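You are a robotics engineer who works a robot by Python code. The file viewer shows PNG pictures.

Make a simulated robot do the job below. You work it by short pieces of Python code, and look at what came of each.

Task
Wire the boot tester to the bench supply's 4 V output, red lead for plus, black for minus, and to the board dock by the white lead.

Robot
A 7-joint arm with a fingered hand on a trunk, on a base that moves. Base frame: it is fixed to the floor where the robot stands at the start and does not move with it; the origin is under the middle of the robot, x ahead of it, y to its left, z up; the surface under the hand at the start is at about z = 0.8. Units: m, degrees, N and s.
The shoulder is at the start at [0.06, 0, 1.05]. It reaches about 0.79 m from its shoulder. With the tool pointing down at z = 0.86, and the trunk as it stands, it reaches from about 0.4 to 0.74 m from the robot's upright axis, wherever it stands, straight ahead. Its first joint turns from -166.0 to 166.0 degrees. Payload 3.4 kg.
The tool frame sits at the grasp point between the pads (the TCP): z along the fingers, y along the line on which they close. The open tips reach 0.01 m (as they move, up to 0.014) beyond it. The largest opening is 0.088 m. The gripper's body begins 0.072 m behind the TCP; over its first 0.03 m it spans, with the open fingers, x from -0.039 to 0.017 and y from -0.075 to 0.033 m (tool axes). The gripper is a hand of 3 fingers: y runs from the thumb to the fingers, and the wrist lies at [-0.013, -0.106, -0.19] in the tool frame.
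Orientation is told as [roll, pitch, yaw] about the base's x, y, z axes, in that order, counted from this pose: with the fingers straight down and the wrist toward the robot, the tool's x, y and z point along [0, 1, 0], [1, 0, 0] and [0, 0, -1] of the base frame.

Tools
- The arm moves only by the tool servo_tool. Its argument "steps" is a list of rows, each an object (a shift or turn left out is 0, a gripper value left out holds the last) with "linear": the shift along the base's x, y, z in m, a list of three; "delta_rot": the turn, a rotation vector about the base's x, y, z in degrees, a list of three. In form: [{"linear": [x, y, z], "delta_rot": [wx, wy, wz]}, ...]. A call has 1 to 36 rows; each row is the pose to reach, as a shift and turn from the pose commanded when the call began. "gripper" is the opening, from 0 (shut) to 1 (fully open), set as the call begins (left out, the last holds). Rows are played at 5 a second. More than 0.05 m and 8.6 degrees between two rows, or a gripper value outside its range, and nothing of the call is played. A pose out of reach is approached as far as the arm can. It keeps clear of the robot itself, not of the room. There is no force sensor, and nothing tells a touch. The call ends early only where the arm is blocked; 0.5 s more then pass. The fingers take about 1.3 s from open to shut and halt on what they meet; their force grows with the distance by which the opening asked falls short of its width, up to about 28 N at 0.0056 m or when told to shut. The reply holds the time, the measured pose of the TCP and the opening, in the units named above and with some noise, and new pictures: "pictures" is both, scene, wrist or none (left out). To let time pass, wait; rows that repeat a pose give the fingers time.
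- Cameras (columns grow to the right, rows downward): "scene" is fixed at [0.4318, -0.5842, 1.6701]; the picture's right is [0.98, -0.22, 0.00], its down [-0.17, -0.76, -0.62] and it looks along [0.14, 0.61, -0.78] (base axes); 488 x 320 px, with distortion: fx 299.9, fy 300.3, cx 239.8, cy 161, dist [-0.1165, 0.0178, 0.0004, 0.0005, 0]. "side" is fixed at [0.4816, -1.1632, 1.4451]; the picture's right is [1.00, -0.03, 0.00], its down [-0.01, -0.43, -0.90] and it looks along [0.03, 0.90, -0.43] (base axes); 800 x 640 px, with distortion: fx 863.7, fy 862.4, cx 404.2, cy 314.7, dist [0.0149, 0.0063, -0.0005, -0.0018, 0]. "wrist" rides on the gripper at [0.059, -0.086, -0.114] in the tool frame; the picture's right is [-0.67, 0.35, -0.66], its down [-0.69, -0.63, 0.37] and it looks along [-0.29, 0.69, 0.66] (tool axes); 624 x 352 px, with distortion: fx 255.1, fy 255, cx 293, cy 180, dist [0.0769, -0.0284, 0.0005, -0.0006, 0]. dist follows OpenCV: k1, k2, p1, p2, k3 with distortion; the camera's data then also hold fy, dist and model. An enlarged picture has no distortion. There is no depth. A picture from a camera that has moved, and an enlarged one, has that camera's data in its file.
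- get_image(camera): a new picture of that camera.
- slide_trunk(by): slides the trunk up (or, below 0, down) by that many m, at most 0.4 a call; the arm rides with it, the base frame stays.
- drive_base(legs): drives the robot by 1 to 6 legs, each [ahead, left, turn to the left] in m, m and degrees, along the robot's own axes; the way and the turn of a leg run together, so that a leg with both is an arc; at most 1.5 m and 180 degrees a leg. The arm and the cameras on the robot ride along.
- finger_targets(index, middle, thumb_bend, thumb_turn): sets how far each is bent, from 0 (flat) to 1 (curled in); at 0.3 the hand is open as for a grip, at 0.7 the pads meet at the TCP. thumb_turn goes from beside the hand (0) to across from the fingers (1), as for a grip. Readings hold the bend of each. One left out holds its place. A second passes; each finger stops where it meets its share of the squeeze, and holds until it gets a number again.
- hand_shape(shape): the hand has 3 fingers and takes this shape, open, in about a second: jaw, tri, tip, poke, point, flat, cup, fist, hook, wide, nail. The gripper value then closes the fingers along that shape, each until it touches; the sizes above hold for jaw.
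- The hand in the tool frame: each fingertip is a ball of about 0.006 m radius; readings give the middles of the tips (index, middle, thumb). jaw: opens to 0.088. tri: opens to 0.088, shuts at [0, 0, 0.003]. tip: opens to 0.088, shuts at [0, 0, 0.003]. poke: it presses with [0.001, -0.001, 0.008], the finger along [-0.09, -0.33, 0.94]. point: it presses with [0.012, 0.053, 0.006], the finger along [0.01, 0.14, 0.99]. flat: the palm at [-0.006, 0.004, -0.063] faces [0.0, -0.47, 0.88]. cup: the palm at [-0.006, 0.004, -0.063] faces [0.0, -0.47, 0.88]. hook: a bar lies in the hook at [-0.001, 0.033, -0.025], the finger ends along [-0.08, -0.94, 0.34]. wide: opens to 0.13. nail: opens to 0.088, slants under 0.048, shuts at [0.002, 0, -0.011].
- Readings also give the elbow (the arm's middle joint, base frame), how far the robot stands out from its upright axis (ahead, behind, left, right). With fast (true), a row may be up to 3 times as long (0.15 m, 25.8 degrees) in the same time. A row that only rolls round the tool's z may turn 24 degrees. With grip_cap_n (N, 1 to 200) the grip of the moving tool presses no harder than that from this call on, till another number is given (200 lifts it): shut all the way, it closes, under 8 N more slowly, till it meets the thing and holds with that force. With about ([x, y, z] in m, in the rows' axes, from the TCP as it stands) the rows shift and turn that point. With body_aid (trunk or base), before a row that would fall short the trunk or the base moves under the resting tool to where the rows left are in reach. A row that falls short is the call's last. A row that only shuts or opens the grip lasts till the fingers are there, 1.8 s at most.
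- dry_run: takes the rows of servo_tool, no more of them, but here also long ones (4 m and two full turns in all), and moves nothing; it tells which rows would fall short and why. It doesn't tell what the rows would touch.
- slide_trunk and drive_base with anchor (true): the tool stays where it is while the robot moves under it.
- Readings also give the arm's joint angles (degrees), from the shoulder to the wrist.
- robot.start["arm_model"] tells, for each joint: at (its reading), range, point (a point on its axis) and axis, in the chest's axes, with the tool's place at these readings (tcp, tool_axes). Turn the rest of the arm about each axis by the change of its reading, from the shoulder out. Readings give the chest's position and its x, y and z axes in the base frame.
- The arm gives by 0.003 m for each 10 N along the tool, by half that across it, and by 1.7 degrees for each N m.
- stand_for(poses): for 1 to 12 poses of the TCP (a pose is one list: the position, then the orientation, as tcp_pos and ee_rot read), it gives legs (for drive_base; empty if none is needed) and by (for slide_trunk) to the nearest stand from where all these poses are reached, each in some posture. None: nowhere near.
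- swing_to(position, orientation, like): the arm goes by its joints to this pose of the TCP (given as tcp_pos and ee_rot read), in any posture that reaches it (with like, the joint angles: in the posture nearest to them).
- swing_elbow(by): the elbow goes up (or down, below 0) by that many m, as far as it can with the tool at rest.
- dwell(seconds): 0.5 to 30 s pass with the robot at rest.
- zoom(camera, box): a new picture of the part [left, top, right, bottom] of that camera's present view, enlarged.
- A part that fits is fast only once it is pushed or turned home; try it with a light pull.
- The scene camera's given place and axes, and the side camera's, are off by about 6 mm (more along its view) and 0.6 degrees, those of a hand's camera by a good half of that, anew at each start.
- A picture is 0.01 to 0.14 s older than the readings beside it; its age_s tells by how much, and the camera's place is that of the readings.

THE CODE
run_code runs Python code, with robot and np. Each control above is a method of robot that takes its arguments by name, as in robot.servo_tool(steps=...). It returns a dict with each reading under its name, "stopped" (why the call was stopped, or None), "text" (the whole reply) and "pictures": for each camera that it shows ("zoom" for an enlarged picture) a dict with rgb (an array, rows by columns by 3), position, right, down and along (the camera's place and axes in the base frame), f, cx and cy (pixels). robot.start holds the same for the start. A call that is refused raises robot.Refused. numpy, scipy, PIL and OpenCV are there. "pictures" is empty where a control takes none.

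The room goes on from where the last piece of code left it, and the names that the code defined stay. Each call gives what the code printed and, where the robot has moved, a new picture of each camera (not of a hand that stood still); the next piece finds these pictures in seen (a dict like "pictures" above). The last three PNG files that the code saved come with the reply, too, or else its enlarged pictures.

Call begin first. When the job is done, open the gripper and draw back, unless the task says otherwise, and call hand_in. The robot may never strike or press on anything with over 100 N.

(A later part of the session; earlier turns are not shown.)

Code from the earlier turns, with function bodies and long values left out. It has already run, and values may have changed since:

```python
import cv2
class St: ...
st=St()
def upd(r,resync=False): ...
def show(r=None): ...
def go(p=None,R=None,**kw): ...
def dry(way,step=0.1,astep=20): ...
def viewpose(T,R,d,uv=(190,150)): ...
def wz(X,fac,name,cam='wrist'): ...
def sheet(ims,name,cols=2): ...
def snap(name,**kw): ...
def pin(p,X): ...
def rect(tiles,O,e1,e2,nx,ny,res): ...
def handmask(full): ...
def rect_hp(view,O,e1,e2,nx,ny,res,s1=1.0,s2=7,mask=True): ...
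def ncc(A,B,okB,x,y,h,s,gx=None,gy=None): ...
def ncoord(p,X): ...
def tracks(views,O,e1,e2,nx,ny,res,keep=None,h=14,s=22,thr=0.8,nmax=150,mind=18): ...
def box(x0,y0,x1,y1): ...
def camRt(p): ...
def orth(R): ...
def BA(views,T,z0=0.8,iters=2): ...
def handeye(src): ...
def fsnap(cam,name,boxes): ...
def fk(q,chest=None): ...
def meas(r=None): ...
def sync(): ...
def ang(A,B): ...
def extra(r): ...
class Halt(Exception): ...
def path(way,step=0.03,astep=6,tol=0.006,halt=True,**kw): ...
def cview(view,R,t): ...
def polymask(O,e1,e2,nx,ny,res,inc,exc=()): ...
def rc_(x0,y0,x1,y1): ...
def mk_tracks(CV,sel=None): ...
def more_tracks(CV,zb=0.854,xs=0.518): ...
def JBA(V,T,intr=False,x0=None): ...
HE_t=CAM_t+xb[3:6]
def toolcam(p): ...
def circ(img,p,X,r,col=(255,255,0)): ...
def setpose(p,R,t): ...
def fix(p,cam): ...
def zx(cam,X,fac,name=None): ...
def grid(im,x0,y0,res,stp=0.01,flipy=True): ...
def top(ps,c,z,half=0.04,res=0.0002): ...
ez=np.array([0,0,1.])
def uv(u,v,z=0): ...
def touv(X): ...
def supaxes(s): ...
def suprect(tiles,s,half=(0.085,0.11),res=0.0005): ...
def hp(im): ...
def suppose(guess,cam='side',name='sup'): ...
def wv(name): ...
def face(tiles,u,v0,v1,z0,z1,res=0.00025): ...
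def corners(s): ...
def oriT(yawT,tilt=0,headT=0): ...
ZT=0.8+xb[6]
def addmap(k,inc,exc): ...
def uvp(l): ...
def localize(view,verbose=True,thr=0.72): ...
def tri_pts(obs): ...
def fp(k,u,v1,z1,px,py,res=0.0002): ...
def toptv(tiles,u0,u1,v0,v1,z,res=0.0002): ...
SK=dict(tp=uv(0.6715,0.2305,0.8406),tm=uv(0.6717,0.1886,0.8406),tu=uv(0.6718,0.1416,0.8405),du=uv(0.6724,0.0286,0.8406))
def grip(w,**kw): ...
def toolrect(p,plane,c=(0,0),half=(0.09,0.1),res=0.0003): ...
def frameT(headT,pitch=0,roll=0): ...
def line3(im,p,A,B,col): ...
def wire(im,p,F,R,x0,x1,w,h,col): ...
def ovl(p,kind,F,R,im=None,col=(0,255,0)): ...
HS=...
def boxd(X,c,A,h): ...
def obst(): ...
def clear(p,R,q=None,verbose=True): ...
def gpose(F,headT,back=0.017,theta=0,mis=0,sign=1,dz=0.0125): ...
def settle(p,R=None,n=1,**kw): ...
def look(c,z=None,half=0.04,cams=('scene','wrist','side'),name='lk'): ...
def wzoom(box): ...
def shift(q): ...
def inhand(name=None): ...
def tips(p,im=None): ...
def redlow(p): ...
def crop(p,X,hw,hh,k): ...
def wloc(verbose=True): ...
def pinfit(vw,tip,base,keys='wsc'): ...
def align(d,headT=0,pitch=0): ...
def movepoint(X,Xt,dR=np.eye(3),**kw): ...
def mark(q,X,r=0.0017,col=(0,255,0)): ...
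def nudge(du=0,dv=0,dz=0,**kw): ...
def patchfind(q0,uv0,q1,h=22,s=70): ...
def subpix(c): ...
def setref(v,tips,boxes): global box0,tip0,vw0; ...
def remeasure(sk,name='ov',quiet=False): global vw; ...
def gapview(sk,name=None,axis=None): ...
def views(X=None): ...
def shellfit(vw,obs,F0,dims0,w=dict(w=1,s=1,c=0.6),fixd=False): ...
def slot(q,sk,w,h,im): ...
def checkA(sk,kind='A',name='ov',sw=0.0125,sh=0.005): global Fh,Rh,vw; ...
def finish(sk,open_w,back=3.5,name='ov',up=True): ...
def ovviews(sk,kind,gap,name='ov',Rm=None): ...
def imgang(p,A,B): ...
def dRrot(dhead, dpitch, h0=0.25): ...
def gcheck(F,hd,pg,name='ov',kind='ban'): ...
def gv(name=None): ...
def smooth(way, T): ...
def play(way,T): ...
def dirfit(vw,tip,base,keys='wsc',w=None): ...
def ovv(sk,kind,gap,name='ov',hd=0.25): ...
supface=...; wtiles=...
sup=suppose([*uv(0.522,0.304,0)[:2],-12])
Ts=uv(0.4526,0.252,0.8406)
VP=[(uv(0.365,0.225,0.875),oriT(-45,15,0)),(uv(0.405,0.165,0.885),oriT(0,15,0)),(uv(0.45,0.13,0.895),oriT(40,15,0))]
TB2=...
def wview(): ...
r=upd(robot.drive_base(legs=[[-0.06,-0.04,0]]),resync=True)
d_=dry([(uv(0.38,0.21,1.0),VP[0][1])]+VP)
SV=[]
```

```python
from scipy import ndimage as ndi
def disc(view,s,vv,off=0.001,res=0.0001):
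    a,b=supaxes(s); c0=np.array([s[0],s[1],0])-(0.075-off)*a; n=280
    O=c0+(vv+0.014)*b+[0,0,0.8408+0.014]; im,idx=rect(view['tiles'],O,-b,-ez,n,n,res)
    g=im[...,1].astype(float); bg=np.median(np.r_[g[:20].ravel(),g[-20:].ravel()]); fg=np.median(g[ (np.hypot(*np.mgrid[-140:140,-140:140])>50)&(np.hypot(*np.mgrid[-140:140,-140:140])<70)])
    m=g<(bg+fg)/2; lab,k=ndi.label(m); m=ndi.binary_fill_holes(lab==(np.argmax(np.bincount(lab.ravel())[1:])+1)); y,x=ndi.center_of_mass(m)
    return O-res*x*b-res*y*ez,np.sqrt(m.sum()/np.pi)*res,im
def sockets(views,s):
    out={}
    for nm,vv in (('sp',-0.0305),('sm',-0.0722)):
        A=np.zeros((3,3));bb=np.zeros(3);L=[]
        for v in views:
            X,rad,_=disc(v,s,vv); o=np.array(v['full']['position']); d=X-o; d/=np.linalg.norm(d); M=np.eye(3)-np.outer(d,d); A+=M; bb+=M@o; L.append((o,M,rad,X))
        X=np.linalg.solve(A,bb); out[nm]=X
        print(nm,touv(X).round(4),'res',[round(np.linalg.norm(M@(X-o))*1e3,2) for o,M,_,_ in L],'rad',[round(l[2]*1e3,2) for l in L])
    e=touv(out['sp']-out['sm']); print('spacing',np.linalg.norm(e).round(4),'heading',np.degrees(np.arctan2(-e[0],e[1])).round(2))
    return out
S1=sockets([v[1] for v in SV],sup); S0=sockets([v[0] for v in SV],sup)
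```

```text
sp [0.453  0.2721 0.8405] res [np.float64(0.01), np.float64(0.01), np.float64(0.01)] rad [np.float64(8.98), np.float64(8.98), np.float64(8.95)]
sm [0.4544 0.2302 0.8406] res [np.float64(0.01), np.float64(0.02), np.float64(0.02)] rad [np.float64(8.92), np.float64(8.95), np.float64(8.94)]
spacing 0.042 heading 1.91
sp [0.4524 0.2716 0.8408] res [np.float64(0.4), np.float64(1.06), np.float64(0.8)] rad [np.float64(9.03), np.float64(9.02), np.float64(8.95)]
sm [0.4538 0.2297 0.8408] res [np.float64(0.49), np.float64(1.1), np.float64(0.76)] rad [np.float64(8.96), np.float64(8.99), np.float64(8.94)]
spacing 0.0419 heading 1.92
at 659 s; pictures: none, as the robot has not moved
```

```python
SK['sp']=S1['sp'].copy(); SK['sm']=S1['sm'].copy(); SK['sp'][2]=SK['sm'][2]=0.8406; HS_=1.9
way=[(uv(0.43,0.14,0.93),oriT(15,15,0)),(uv(0.41,0.16,0.96),oriT(-15,10,0)),(uv(0.41,0.16,1.0),oriT(-28,0,0))]
d_=dry(way)
if 'every row is in reach' in d_['text']:
    for w in way: go(*w,step=0.02,astep=4); print(st.last['joint angles'])
show()
```

```text
every row is in reach
fingertips at the last pose, as now bent (base frame): [[0.455, 0.069, 0.996], [0.446, 0.058, 0.996], [0.418, 0.093, 0.997]]
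[75.4, 25.9, 82.1, 135.3, -135.4, 16.7, 108.3]
[85.2, 6.3, 104.3, 132.8, -80.5, 27.4, 101.3]
[65.5, 7.8, 88.5, 117.8, -50.9, 47.8, 80.6]
t 664.3 tcp [0.4347, 0.0791, 1.0002] rot [-0.1, 0.0, -39.4] w 0.0319 stopped None 
  q [65.5, 7.8, 88.5, 117.8, -50.9, 47.8, 80.6] elbow [0.0646, 0.0581, 1.3068] trunk [-0.519, 0.071] base [-0.0345, 0.095, -10.7]
at 664 s; pictures: scene, wrist, side
```

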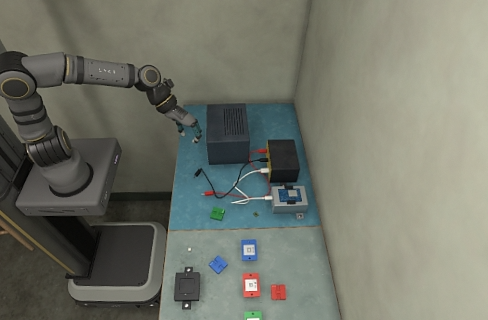

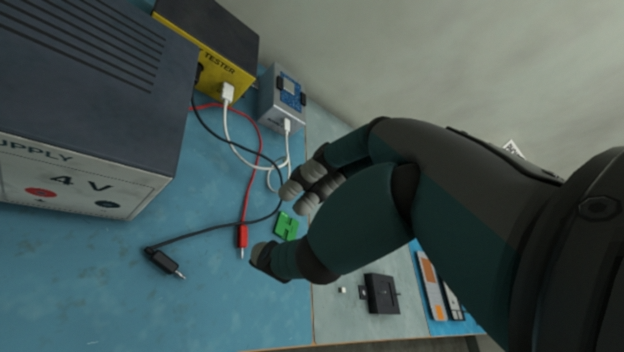

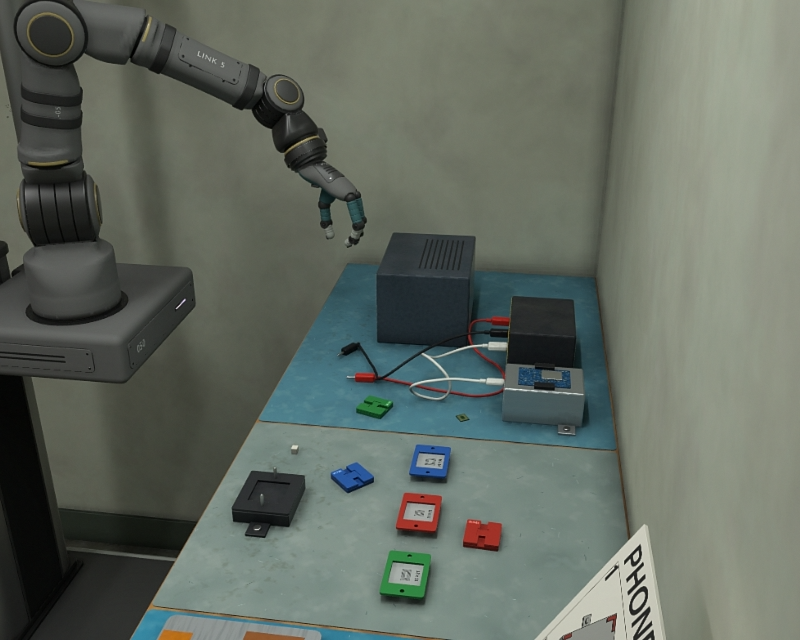

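```python
go(uv(0.42,0.14,1.08),oriT(-28,0,0)); print(st.last['joint angles'])
r=robot.swing_to(position=[float(x) for x in st.p],orientation=[0,0,-39],like=[-15,8,0,105,-30,60,60]); r=upd(r,resync=True); show()
FA=uv(0.4045,0.1395,ZT+0.0055)-0.014*frameT(241.7)[:,0]; hA=241.7
pg,Rg=gpose(FA,hA,0.012,0,sign=-1,dz=0.012); clear(pg,Rg)
pd=uv(0.378,0.14,ZT+0.012); Rd=oriT(-80); clear(pd,Rd)
Fd=pd+0.012*frameT(190)[:,0]; pg2,Rg2=gpose(Fd,190,0.015,4); clear(pg2,Rg2)
pi_=SK['sm']+uv(-0.019,0,0.005); Ri=oriT(-88,6,2); clear(pi_,Ri)
dry([(pg+[0,0,0.1],Rg),(pg,Rg),(pd,Rd),(pd+[0,0,0.15],Rd),(pg2+[0,0,0.15],oriT(10)),(pg2+[0,0,0.15],Rg2),(pg2,Rg2),(pg2+[0,0,0.15],Rg2),(uv(0.38,0.18,0.96),oriT(0)),(uv(0.38,0.23,0.94),Ri),(pi_,Ri)],step=0.15,astep=22)
```

```text
[81.0, 15.5, 106.4, 106.5, -50.5, 61.5, 70.1]
t 668.5 tcp [0.4371, 0.0584, 1.0796] rot [-0.2, 0.1, -39.2] w 0.0319 stopped None 
  q [-12.1, -3.7, 3.4, 106.9, -31.2, 52.9, 57.5] elbow [0.0393, 0.088, 1.3088] trunk [-0.519, 0.071] base [-0.0345, 0.095, -10.7]
clear {'sup': (0.038, 'h2')}
clear {'sup': (0.013, 'h11')}
clear {'sup': (0.06, 'h3')}
clear {'sup': (0.005, 'h5')}
every row is in reach
fingertips at the last pose, as now bent (base frame): [[0.475, 0.119, 0.844], [0.461, 0.121, 0.842], [0.477, 0.163, 0.844]]
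at 668 s; pictures: scene, wrist, side
```

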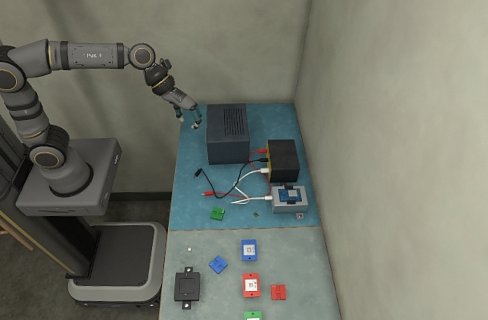

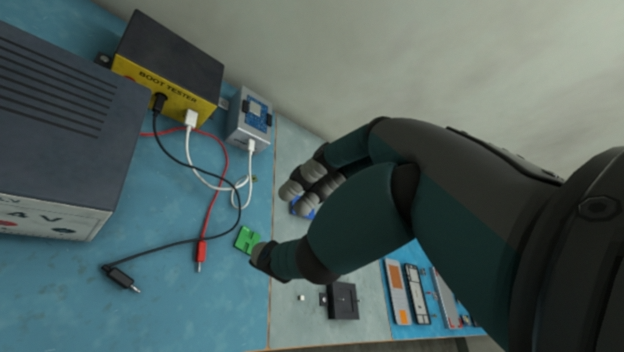

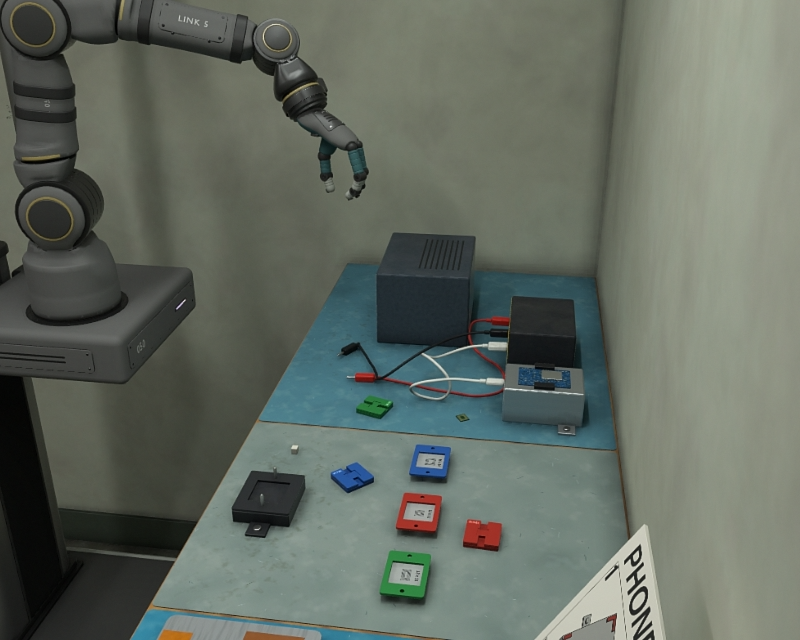

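```python
r=grip(0.025,grip_cap_n=10)
path([(pg+[0,0,0.15],Rg),(pg+[0,0,0.04],Rg)],step=0.02); print(settle(pg+[0,0,0.02],Rg,step=0.008)); r=upd(robot.dwell(seconds=0.5))
gcheck(FA,hA,pg); show()
```

```text
[ 0.0011 -0.0006  0.0002]
tcp-goal [ 1.  -0.3 20.2]
t 674.9 tcp [0.4411, 0.0794, 0.8308] rot [0.4, -0.1, -39.1] w 0.0241 stopped None 
  q [-21.6, 24.7, -2.5, 124.0, -80.9, 25.6, 121.7] elbow [0.1611, 0.1094, 1.2677] trunk [-0.519, 0.071] base [-0.0345, 0.095, -10.7]
at 675 s; pictures: scene, wrist, side, ov.png
```

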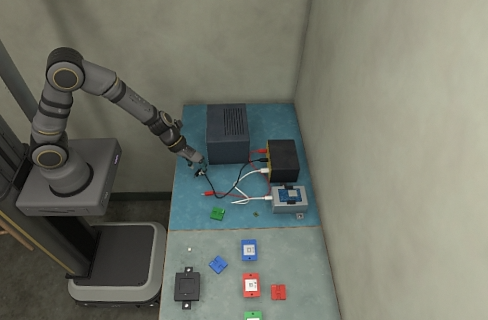

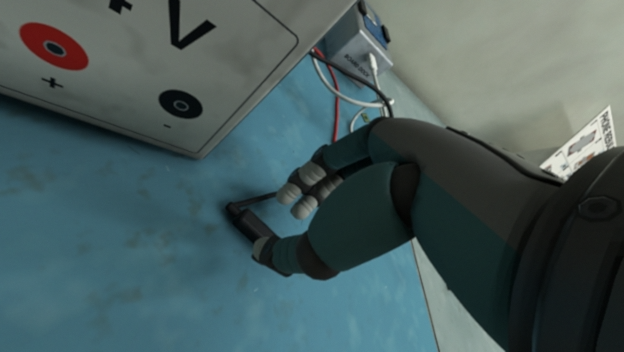

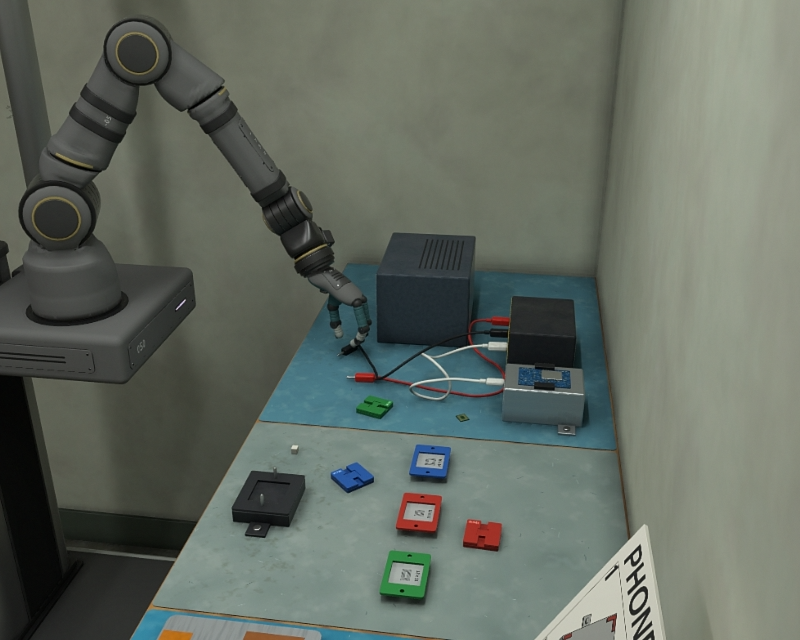

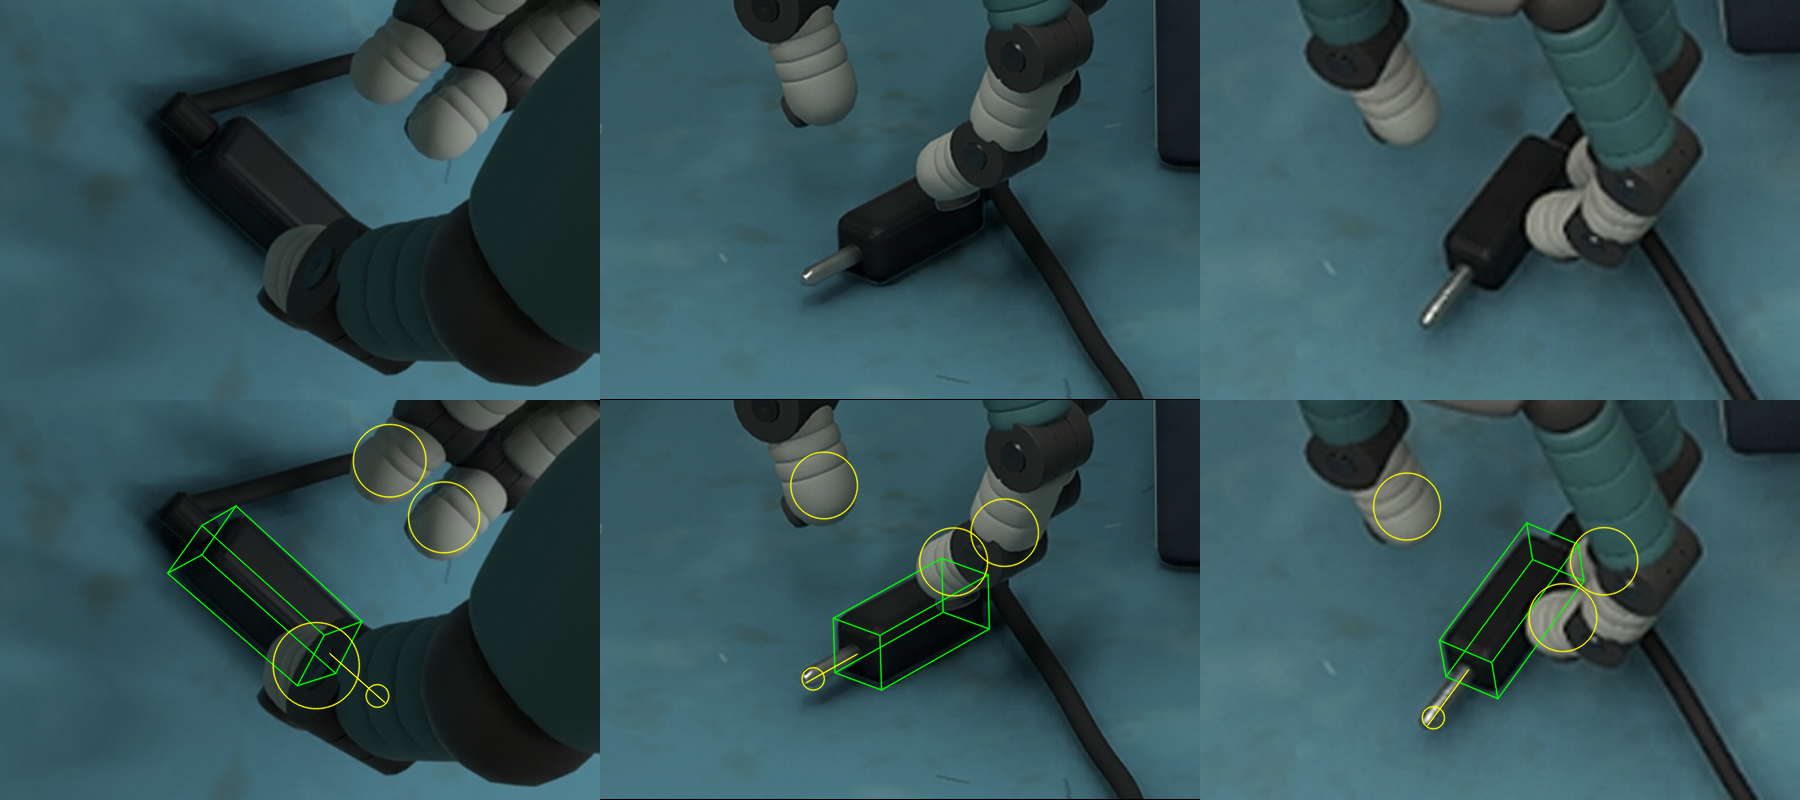

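```python
pg,Rg=gpose(FA,hA,0.014,0,sign=-1,dz=0.0115)
r=grip(0.021,grip_cap_n=10)
go(pg+uv(-0.0005,0,0.007),Rg,step=0.006); go(pg+uv(-0.0005,0,0),Rg,step=0.003); r=upd(robot.dwell(seconds=0.5)); print(touv(r['tcp_pos']),touv(pg),r['fingertips'])
r=grip(0.0,grip_cap_n=5); r=upd(robot.dwell(seconds=0.8)); print(r['gripper_width'],r['fingertips'])
g=gv()
go(st.p+[0,0,0.004],step=0.002)
pd=uv(0.377,0.137,ZT+0.0155); Rd=oriT(-72); clear(pd,Rd)
play([(uv(0.39,0.145,ZT+0.0155),oriT(-40)),(pd,Rd)],4.0); r=upd(robot.dwell(seconds=0.5)); print(r['gripper_width'],r['fingertips'])
g+=gv(); sheet(g,'ov',cols=2)
```

```text
[0.4182 0.1622 0.8111] [0.4178 0.1642 0.8101] [[0.0053, 0.0174, 0.0027], [-0.0099, 0.0165, 0.0039], [0.0001, -0.0161, 0.0025]]
0.0041 [[0.0059, 0.0086, 0.0038], [-0.009, 0.0084, 0.0042], [-0.0003, -0.0118, 0.0029]]
clear {'sup': (0.029, 'h11')}
0.0044 [[0.0056, 0.0097, 0.0038], [-0.009, 0.0084, 0.0042], [0.0007, -0.0116, 0.0033]]
at 686 s; pictures: scene, wrist, side, ov.png
```

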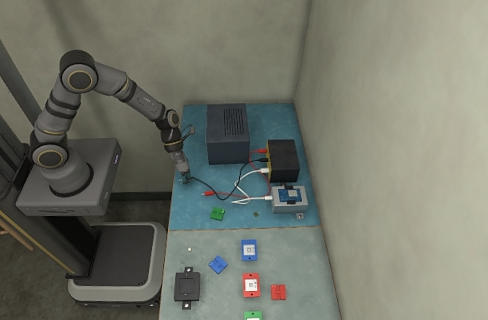

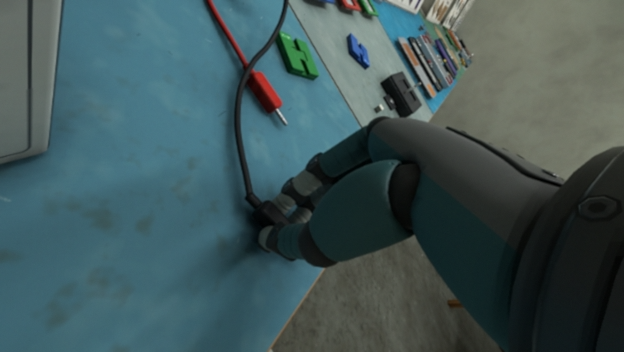

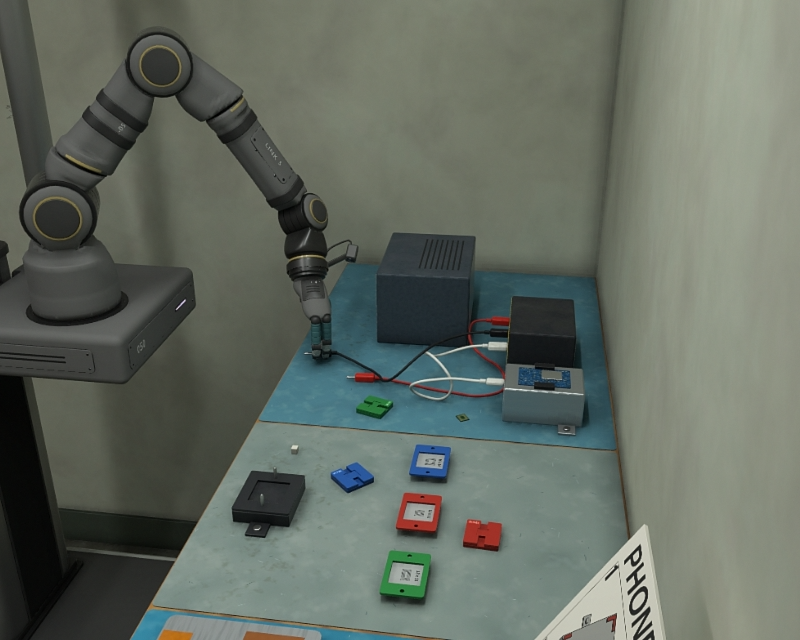

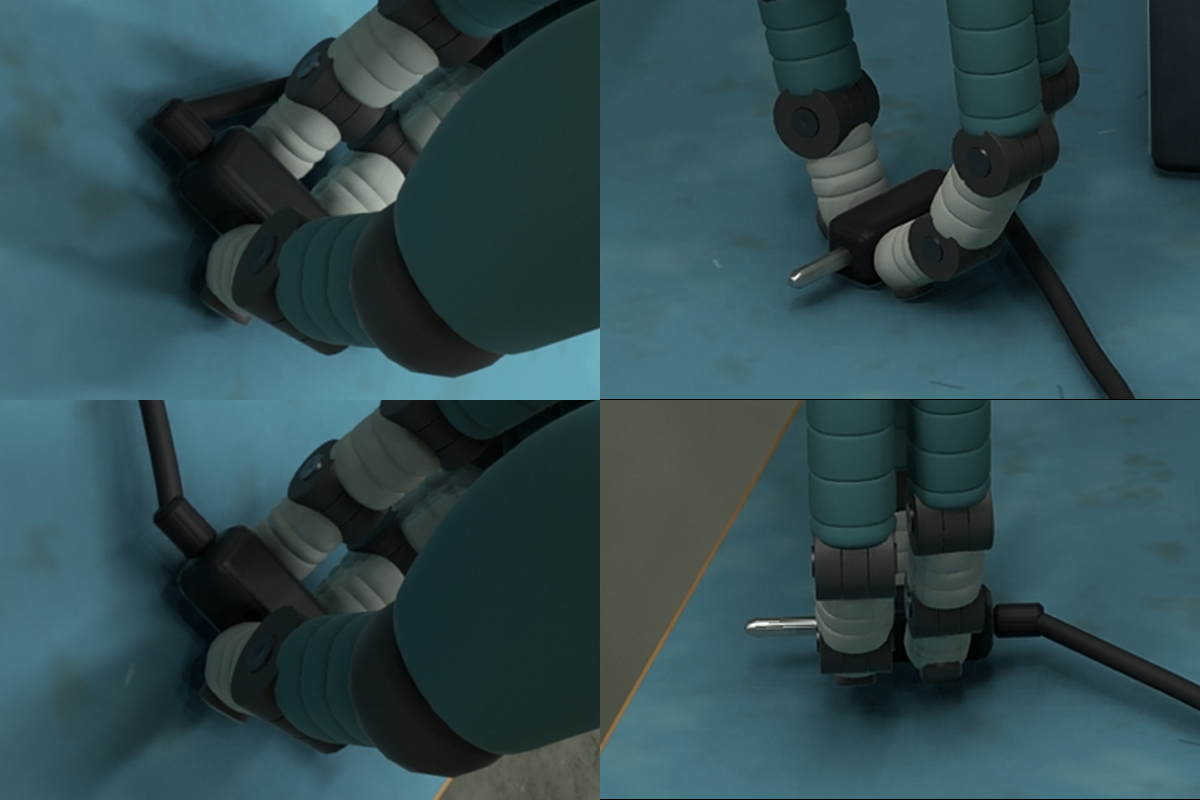

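```python
go(st.p+[0,0,-0.004],step=0.002); r=upd(robot.dwell(seconds=0.5))
r=grip(0.032,grip_cap_n=10); r=upd(robot.dwell(seconds=0.7))
go(st.p+[0,0,0.03],step=0.008); go(st.p+[0,0,0.12])
ps=look((0.378,0.137),half=0.04,cams=('scene','side','wrist'),name='lk0')
```

```text
at 692 s; pictures: scene, wrist, side, lk0.png
```

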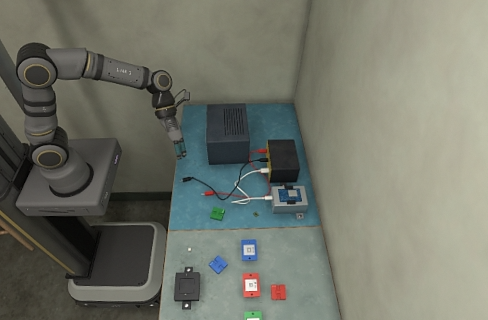

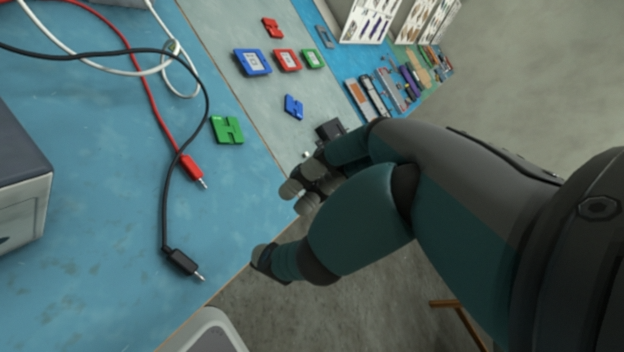

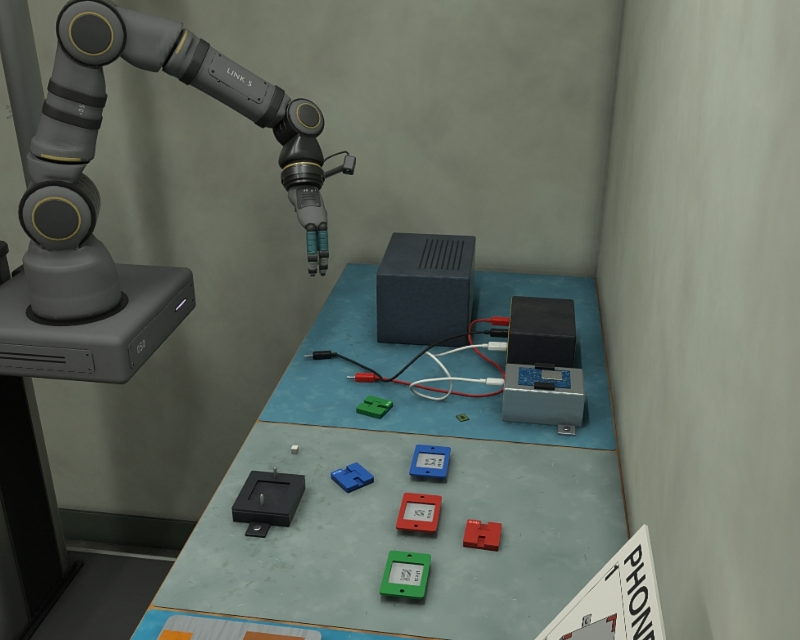

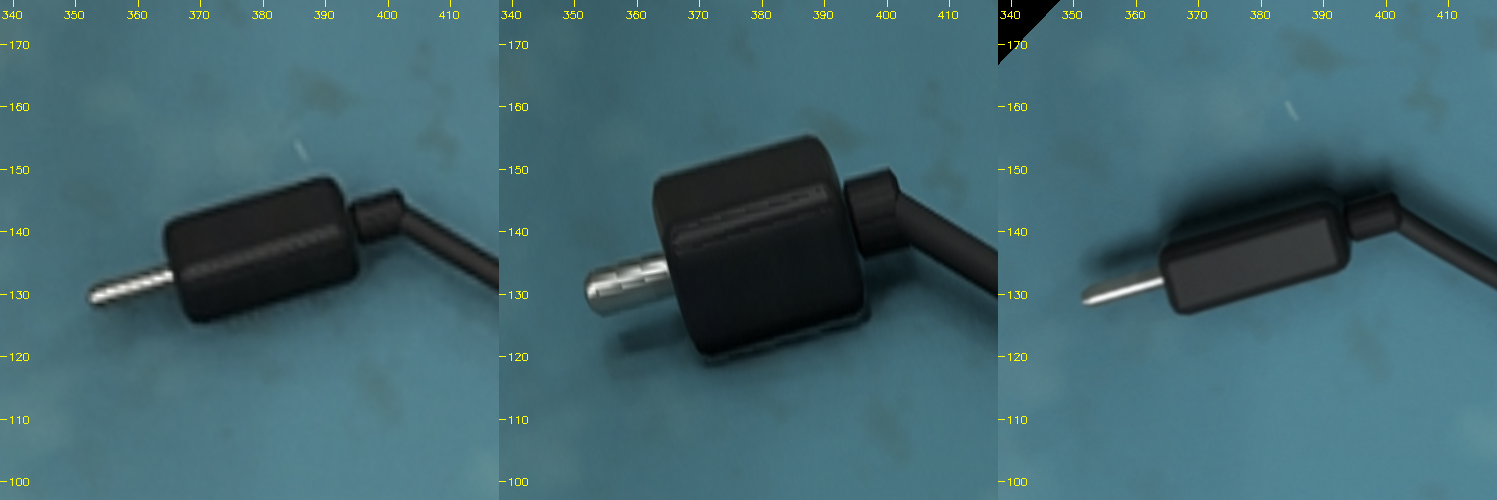

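```python
hA=195.7; FA=uv(0.3653,0.1331,ZT+0.0055)
pg,Rg=gpose(FA,hA,0.0152,4,dz=0.0115); clear(pg,Rg)
way=[(uv(0.39,0.13,1.0),oriT(-45)),(uv(0.41,0.12,1.02),oriT(15)),(uv(0.39,0.13,1.0),oriT(70)),(pg+[0,0,0.14],Rg),(pg+[0,0,0.04],Rg)]
d_=dry(way+[(pg,Rg)],astep=15)
if 'every row is in reach' in d_['text']:
    r=grip(0.028,grip_cap_n=10)
    path(way,step=0.02); print(settle(pg+[0,0,0.02],Rg,step=0.008)); r=upd(robot.dwell(seconds=0.5))
    gcheck(FA,hA,pg); show()
```

```text
clear {'sup': (0.065, 'h3')}
every row is in reach
fingertips at the last pose, as now bent (base frame): [[0.393, 0.082, 0.808], [0.408, 0.084, 0.807], [0.403, 0.038, 0.808]]
[ 0.0007 -0.0003 -0.0008]
tcp-goal [ 0.6  0.  19. ]
t 703.3 tcp [0.3997, 0.0621, 0.8291] rot [4.2, 0.3, 94.9] w 0.0258 stopped None 
  q [-14.6, 43.6, -26.5, 96.8, 51.8, 75.3, -141.6] elbow [0.2232, 0.0844, 1.2098] trunk [-0.519, 0.071] base [-0.0345, 0.095, -10.7]
at 703 s; pictures: scene, wrist, side, ov.png
```

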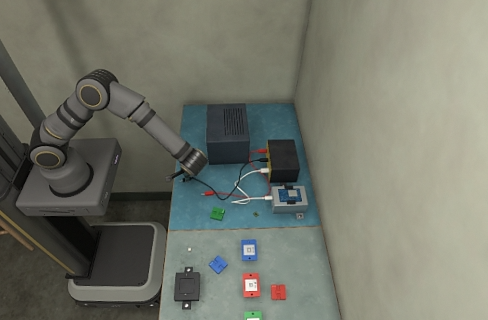

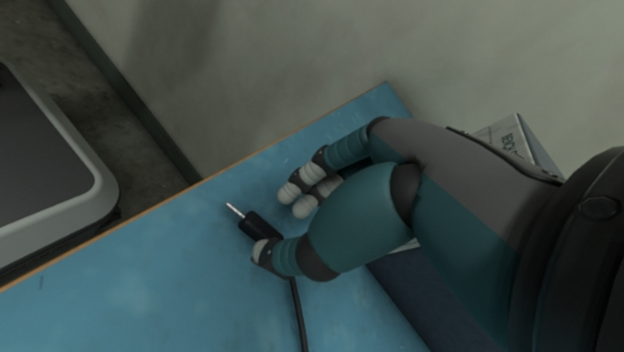

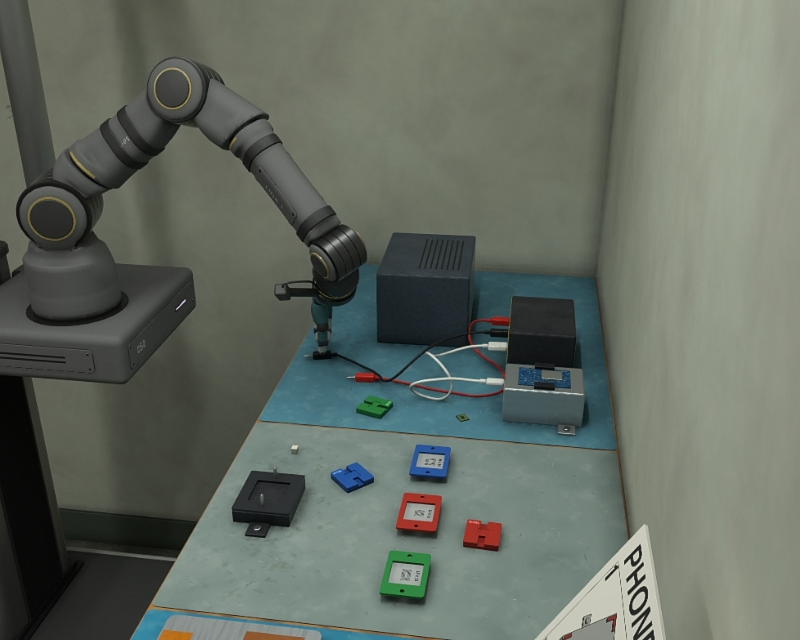

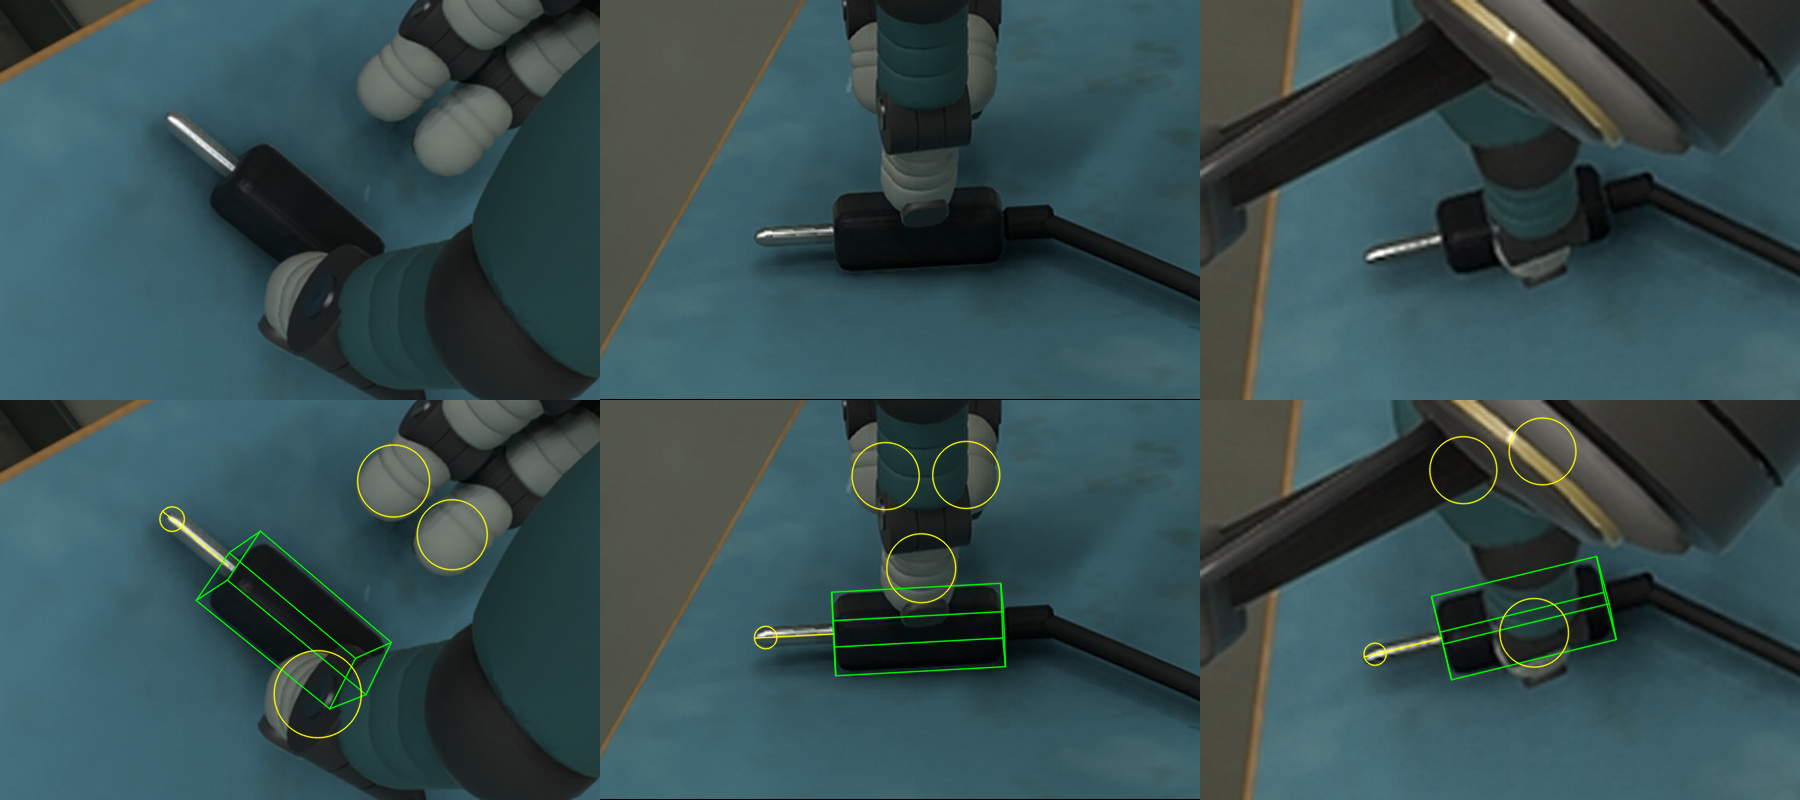

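```python
go(pg+[0,0,0.007],Rg,step=0.006); go(pg+[0,0,0.0004],Rg,step=0.003); r=upd(robot.dwell(seconds=0.5)); print(touv(r['tcp_pos']),touv(pg),r['fingertips'])
r=grip(0.0,grip_cap_n=6); r=upd(robot.dwell(seconds=0.8)); print(r['gripper_width'],r['fingertips'])
g=gv()
go(st.p+[0,0,0.012],step=0.004); r=grip(0.0,grip_cap_n=8); r=upd(robot.dwell(seconds=0.7)); print(r['gripper_width'],r['fingertips'])
g+=gv(); sheet(g,'ov',cols=2)
wayT=[(uv(0.385,0.135,0.90),Rg),(uv(0.39,0.14,0.975),oriT(70)),(uv(0.40,0.15,0.99),oriT(0)),(uv(0.385,0.18,0.985),oriT(-60)),(uv(0.385,0.21,0.93),oriT(-88,4,2)),(uv(0.395,0.228,0.86),oriT(-88,4,2))]
for w in wayT: clear(*w)
d_=dry(wayT,astep=15)
```

```text
[0.3822 0.1349 0.8107] [0.3799 0.1372 0.8101] [[0.0048, 0.0198, 0.0043], [-0.0096, 0.0205, 0.0042], [0.0, -0.0205, 0.0024]]
0.0042 [[0.0048, 0.0067, 0.0043], [-0.0099, 0.0085, 0.0033], [-0.0003, -0.0129, 0.0032]]
0.0028 [[0.0035, 0.0069, 0.0041], [-0.0087, 0.0075, 0.0042], [0.0002, -0.0121, 0.0035]]
clear {'sup': (0.067, 'h1')}
clear {}
clear {}
clear {}
clear {'sup': (0.069, 'h0')}
clear {'sup': (0.038, 'h11')}
would fall short: row 15, 16 (row 15: joint 6, 7 at its end (1 is at the shoulder); short by 0.004 m and 42.0 degrees; another posture of the arm reaches the last pose; with body_aid the robot looks for a place from which the rows are in reach)
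fingertips at the last pose, as now bent (base frame): [[0.436, 0.14, 0.857], [0.423, 0.141, 0.856], [0.435, 0.159, 0.857]]
at 710 s; pictures: scene, wrist, side, ov.png
```

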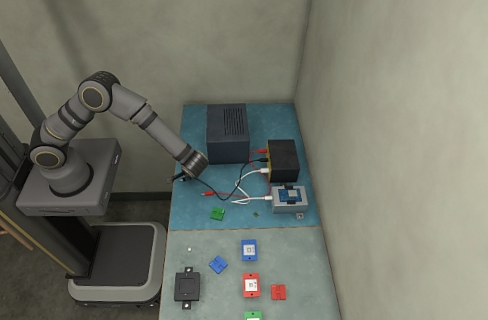

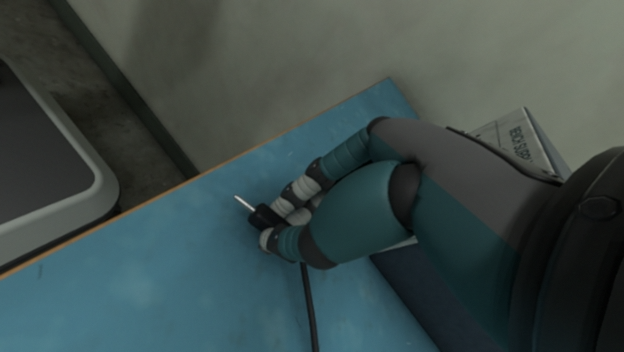

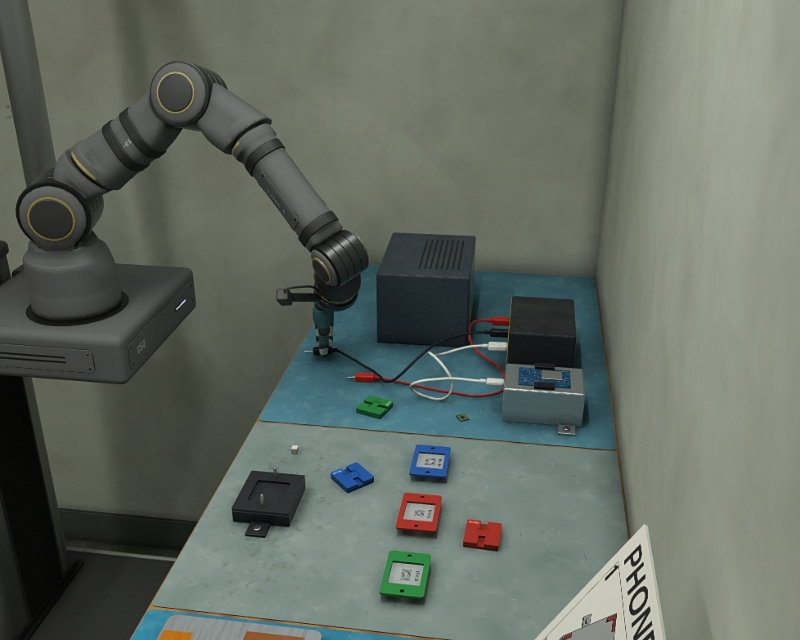

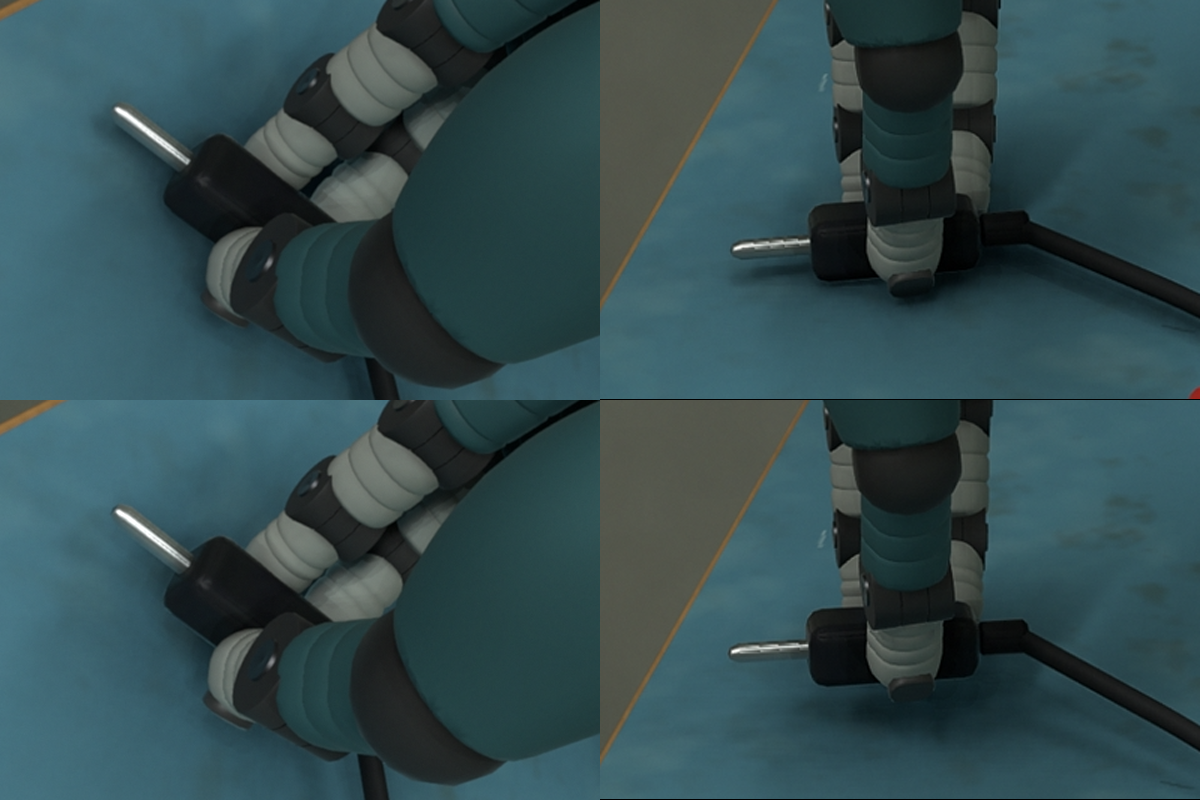

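```python
for tl,zz,uu in ((-12,0.98,0.40),(-20,0.96,0.39),(-10,1.02,0.41)):
    wayT=[(uv(0.385,0.135,0.90),Rg),(uv(0.39,0.135,zz-0.02),oriT(70,tl/2,0)),(uv(uu,0.14,zz),oriT(15,tl,0)),(uv(uu,0.16,zz),oriT(-40,tl,0)),(uv(0.385,0.19,zz-0.01),oriT(-75,tl/3,0)),(uv(0.385,0.215,0.92),oriT(-88,4,2)),(uv(0.395,0.228,0.86),oriT(-88,4,2)),(uv(0.44,0.228,0.846),oriT(-88,10,2))]
    print(tl,zz,uu); d_=dry(wayT,step=0.05,astep=9)
```

```text
-12 0.98 0.4
would fall short: row 24, 25, 26, 27, 28, 29 (row 24: joint 6, 7 at its end (1 is at the shoulder); short by 0.002 m and 80.0 degrees; another posture of the arm reaches the last pose; with body_aid the robot looks for a place from which the rows are in reach)
fingertips at the last pose, as now bent (base frame): [[0.481, 0.131, 0.843], [0.468, 0.132, 0.841], [0.48, 0.151, 0.843]]
-20 0.96 0.39
would fall short: row 26, 27, 28, 29, 30, 31 (row 26: joint 6, 7 at its end (1 is at the shoulder); short by 0.002 m and 76.0 degrees; another posture of the arm reaches the last pose; with body_aid the robot looks for a place from which the rows are in reach)
fingertips at the last pose, as now bent (base frame): [[0.481, 0.131, 0.843], [0.468, 0.132, 0.841], [0.48, 0.151, 0.843]]
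-10 1.02 0.41
would fall short: row 24, 25, 26, 27, 28, 29 (row 24: joint 6 at its end (1 is at the shoulder); short by 0.004 m and 112.0 degrees; another posture of the arm reaches the last pose; with body_aid the robot looks for a place from which the rows are in reach)
fingertips at the last pose, as now bent (base frame): [[0.481, 0.131, 0.843], [0.468, 0.132, 0.841], [0.48, 0.151, 0.843]]
at 710 s; pictures: scene, wrist, side
```

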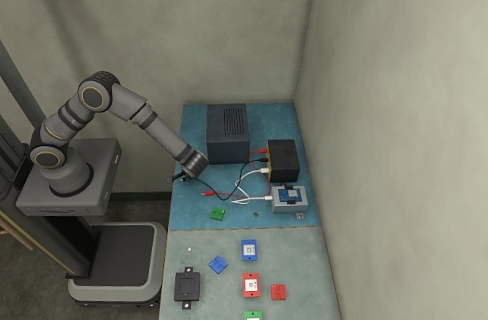

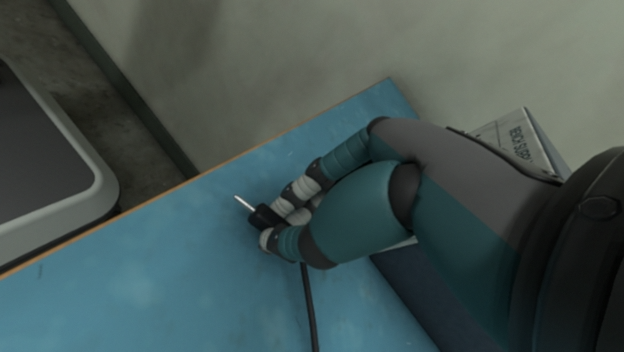

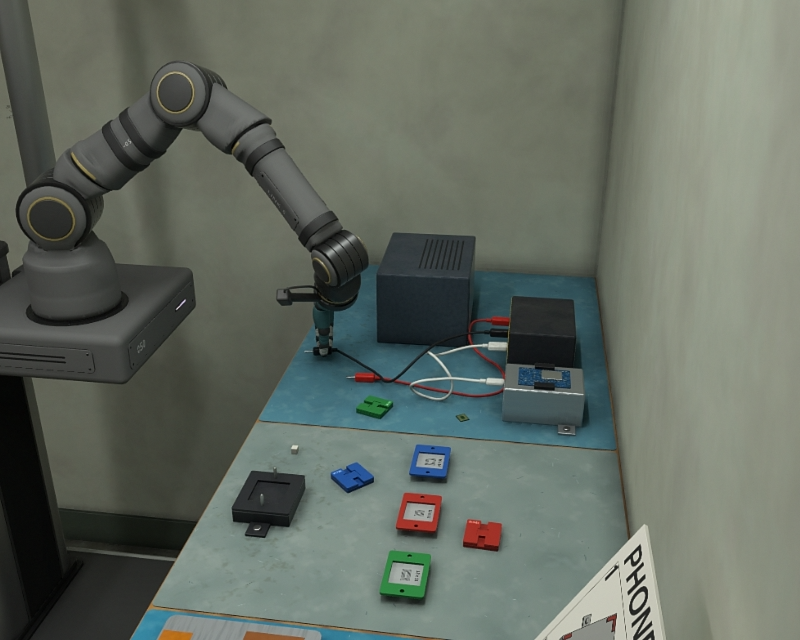

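```python
way1=[(uv(0.385,0.135,0.88),Rg),(uv(0.39,0.135,0.94),oriT(70,-5,0)),(uv(0.40,0.14,0.96),oriT(10,-10,0))]
way2=[(uv(0.39,0.16,0.96),oriT(-40,-10,0)),(uv(0.385,0.19,0.95),oriT(-75,-3,0)),(uv(0.385,0.215,0.91),oriT(-88,4,2)),(uv(0.395,0.228,0.86),oriT(-88,4,2))]
for w in way1+way2: clear(*w)
d_=dry(way1,step=0.05,astep=9)
if 'every row is in reach' in d_['text']:
    path(way1,step=0.012,astep=4); show(); print(st.last['fingertips'])
    d_=dry(way2+[(uv(0.44,0.228,0.846),oriT(-88,10,2))],step=0.05,astep=9)
    gv('ov')
```

```text
clear {'sup': (0.063, 'h3')}
clear {'sup': (0.061, 'h1')}
clear {'sup': (0.071, 'h0')}
clear {}
clear {'sup': (0.078, 'h0')}
clear {'sup': (0.061, 'h0')}
clear {'sup': (0.038, 'h11')}
every row is in reach
fingertips at the last pose, as now bent (base frame): [[0.428, 0.064, 0.955], [0.428, 0.051, 0.955], [0.409, 0.06, 0.959]]
t 717.0 tcp [0.4218, 0.0609, 0.9603] rot [2.0, 9.8, -0.6] w 0.0037 stopped None 
  q [-44.5, 4.9, -42.8, 119.1, 16.2, 31.6, -18.7] elbow [0.0747, 0.0932, 1.3032] trunk [-0.519, 0.071] base [-0.0345, 0.095, -10.7]
[[0.0055, 0.0075, 0.0048], [-0.0095, 0.008, 0.0038], [0.0002, -0.0121, 0.0035]]
every row is in reach
fingertips at the last pose, as now bent (base frame): [[0.482, 0.131, 0.843], [0.467, 0.132, 0.841], [0.48, 0.151, 0.843]]
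at 717 s; pictures: scene, wrist, side, ov.png
```

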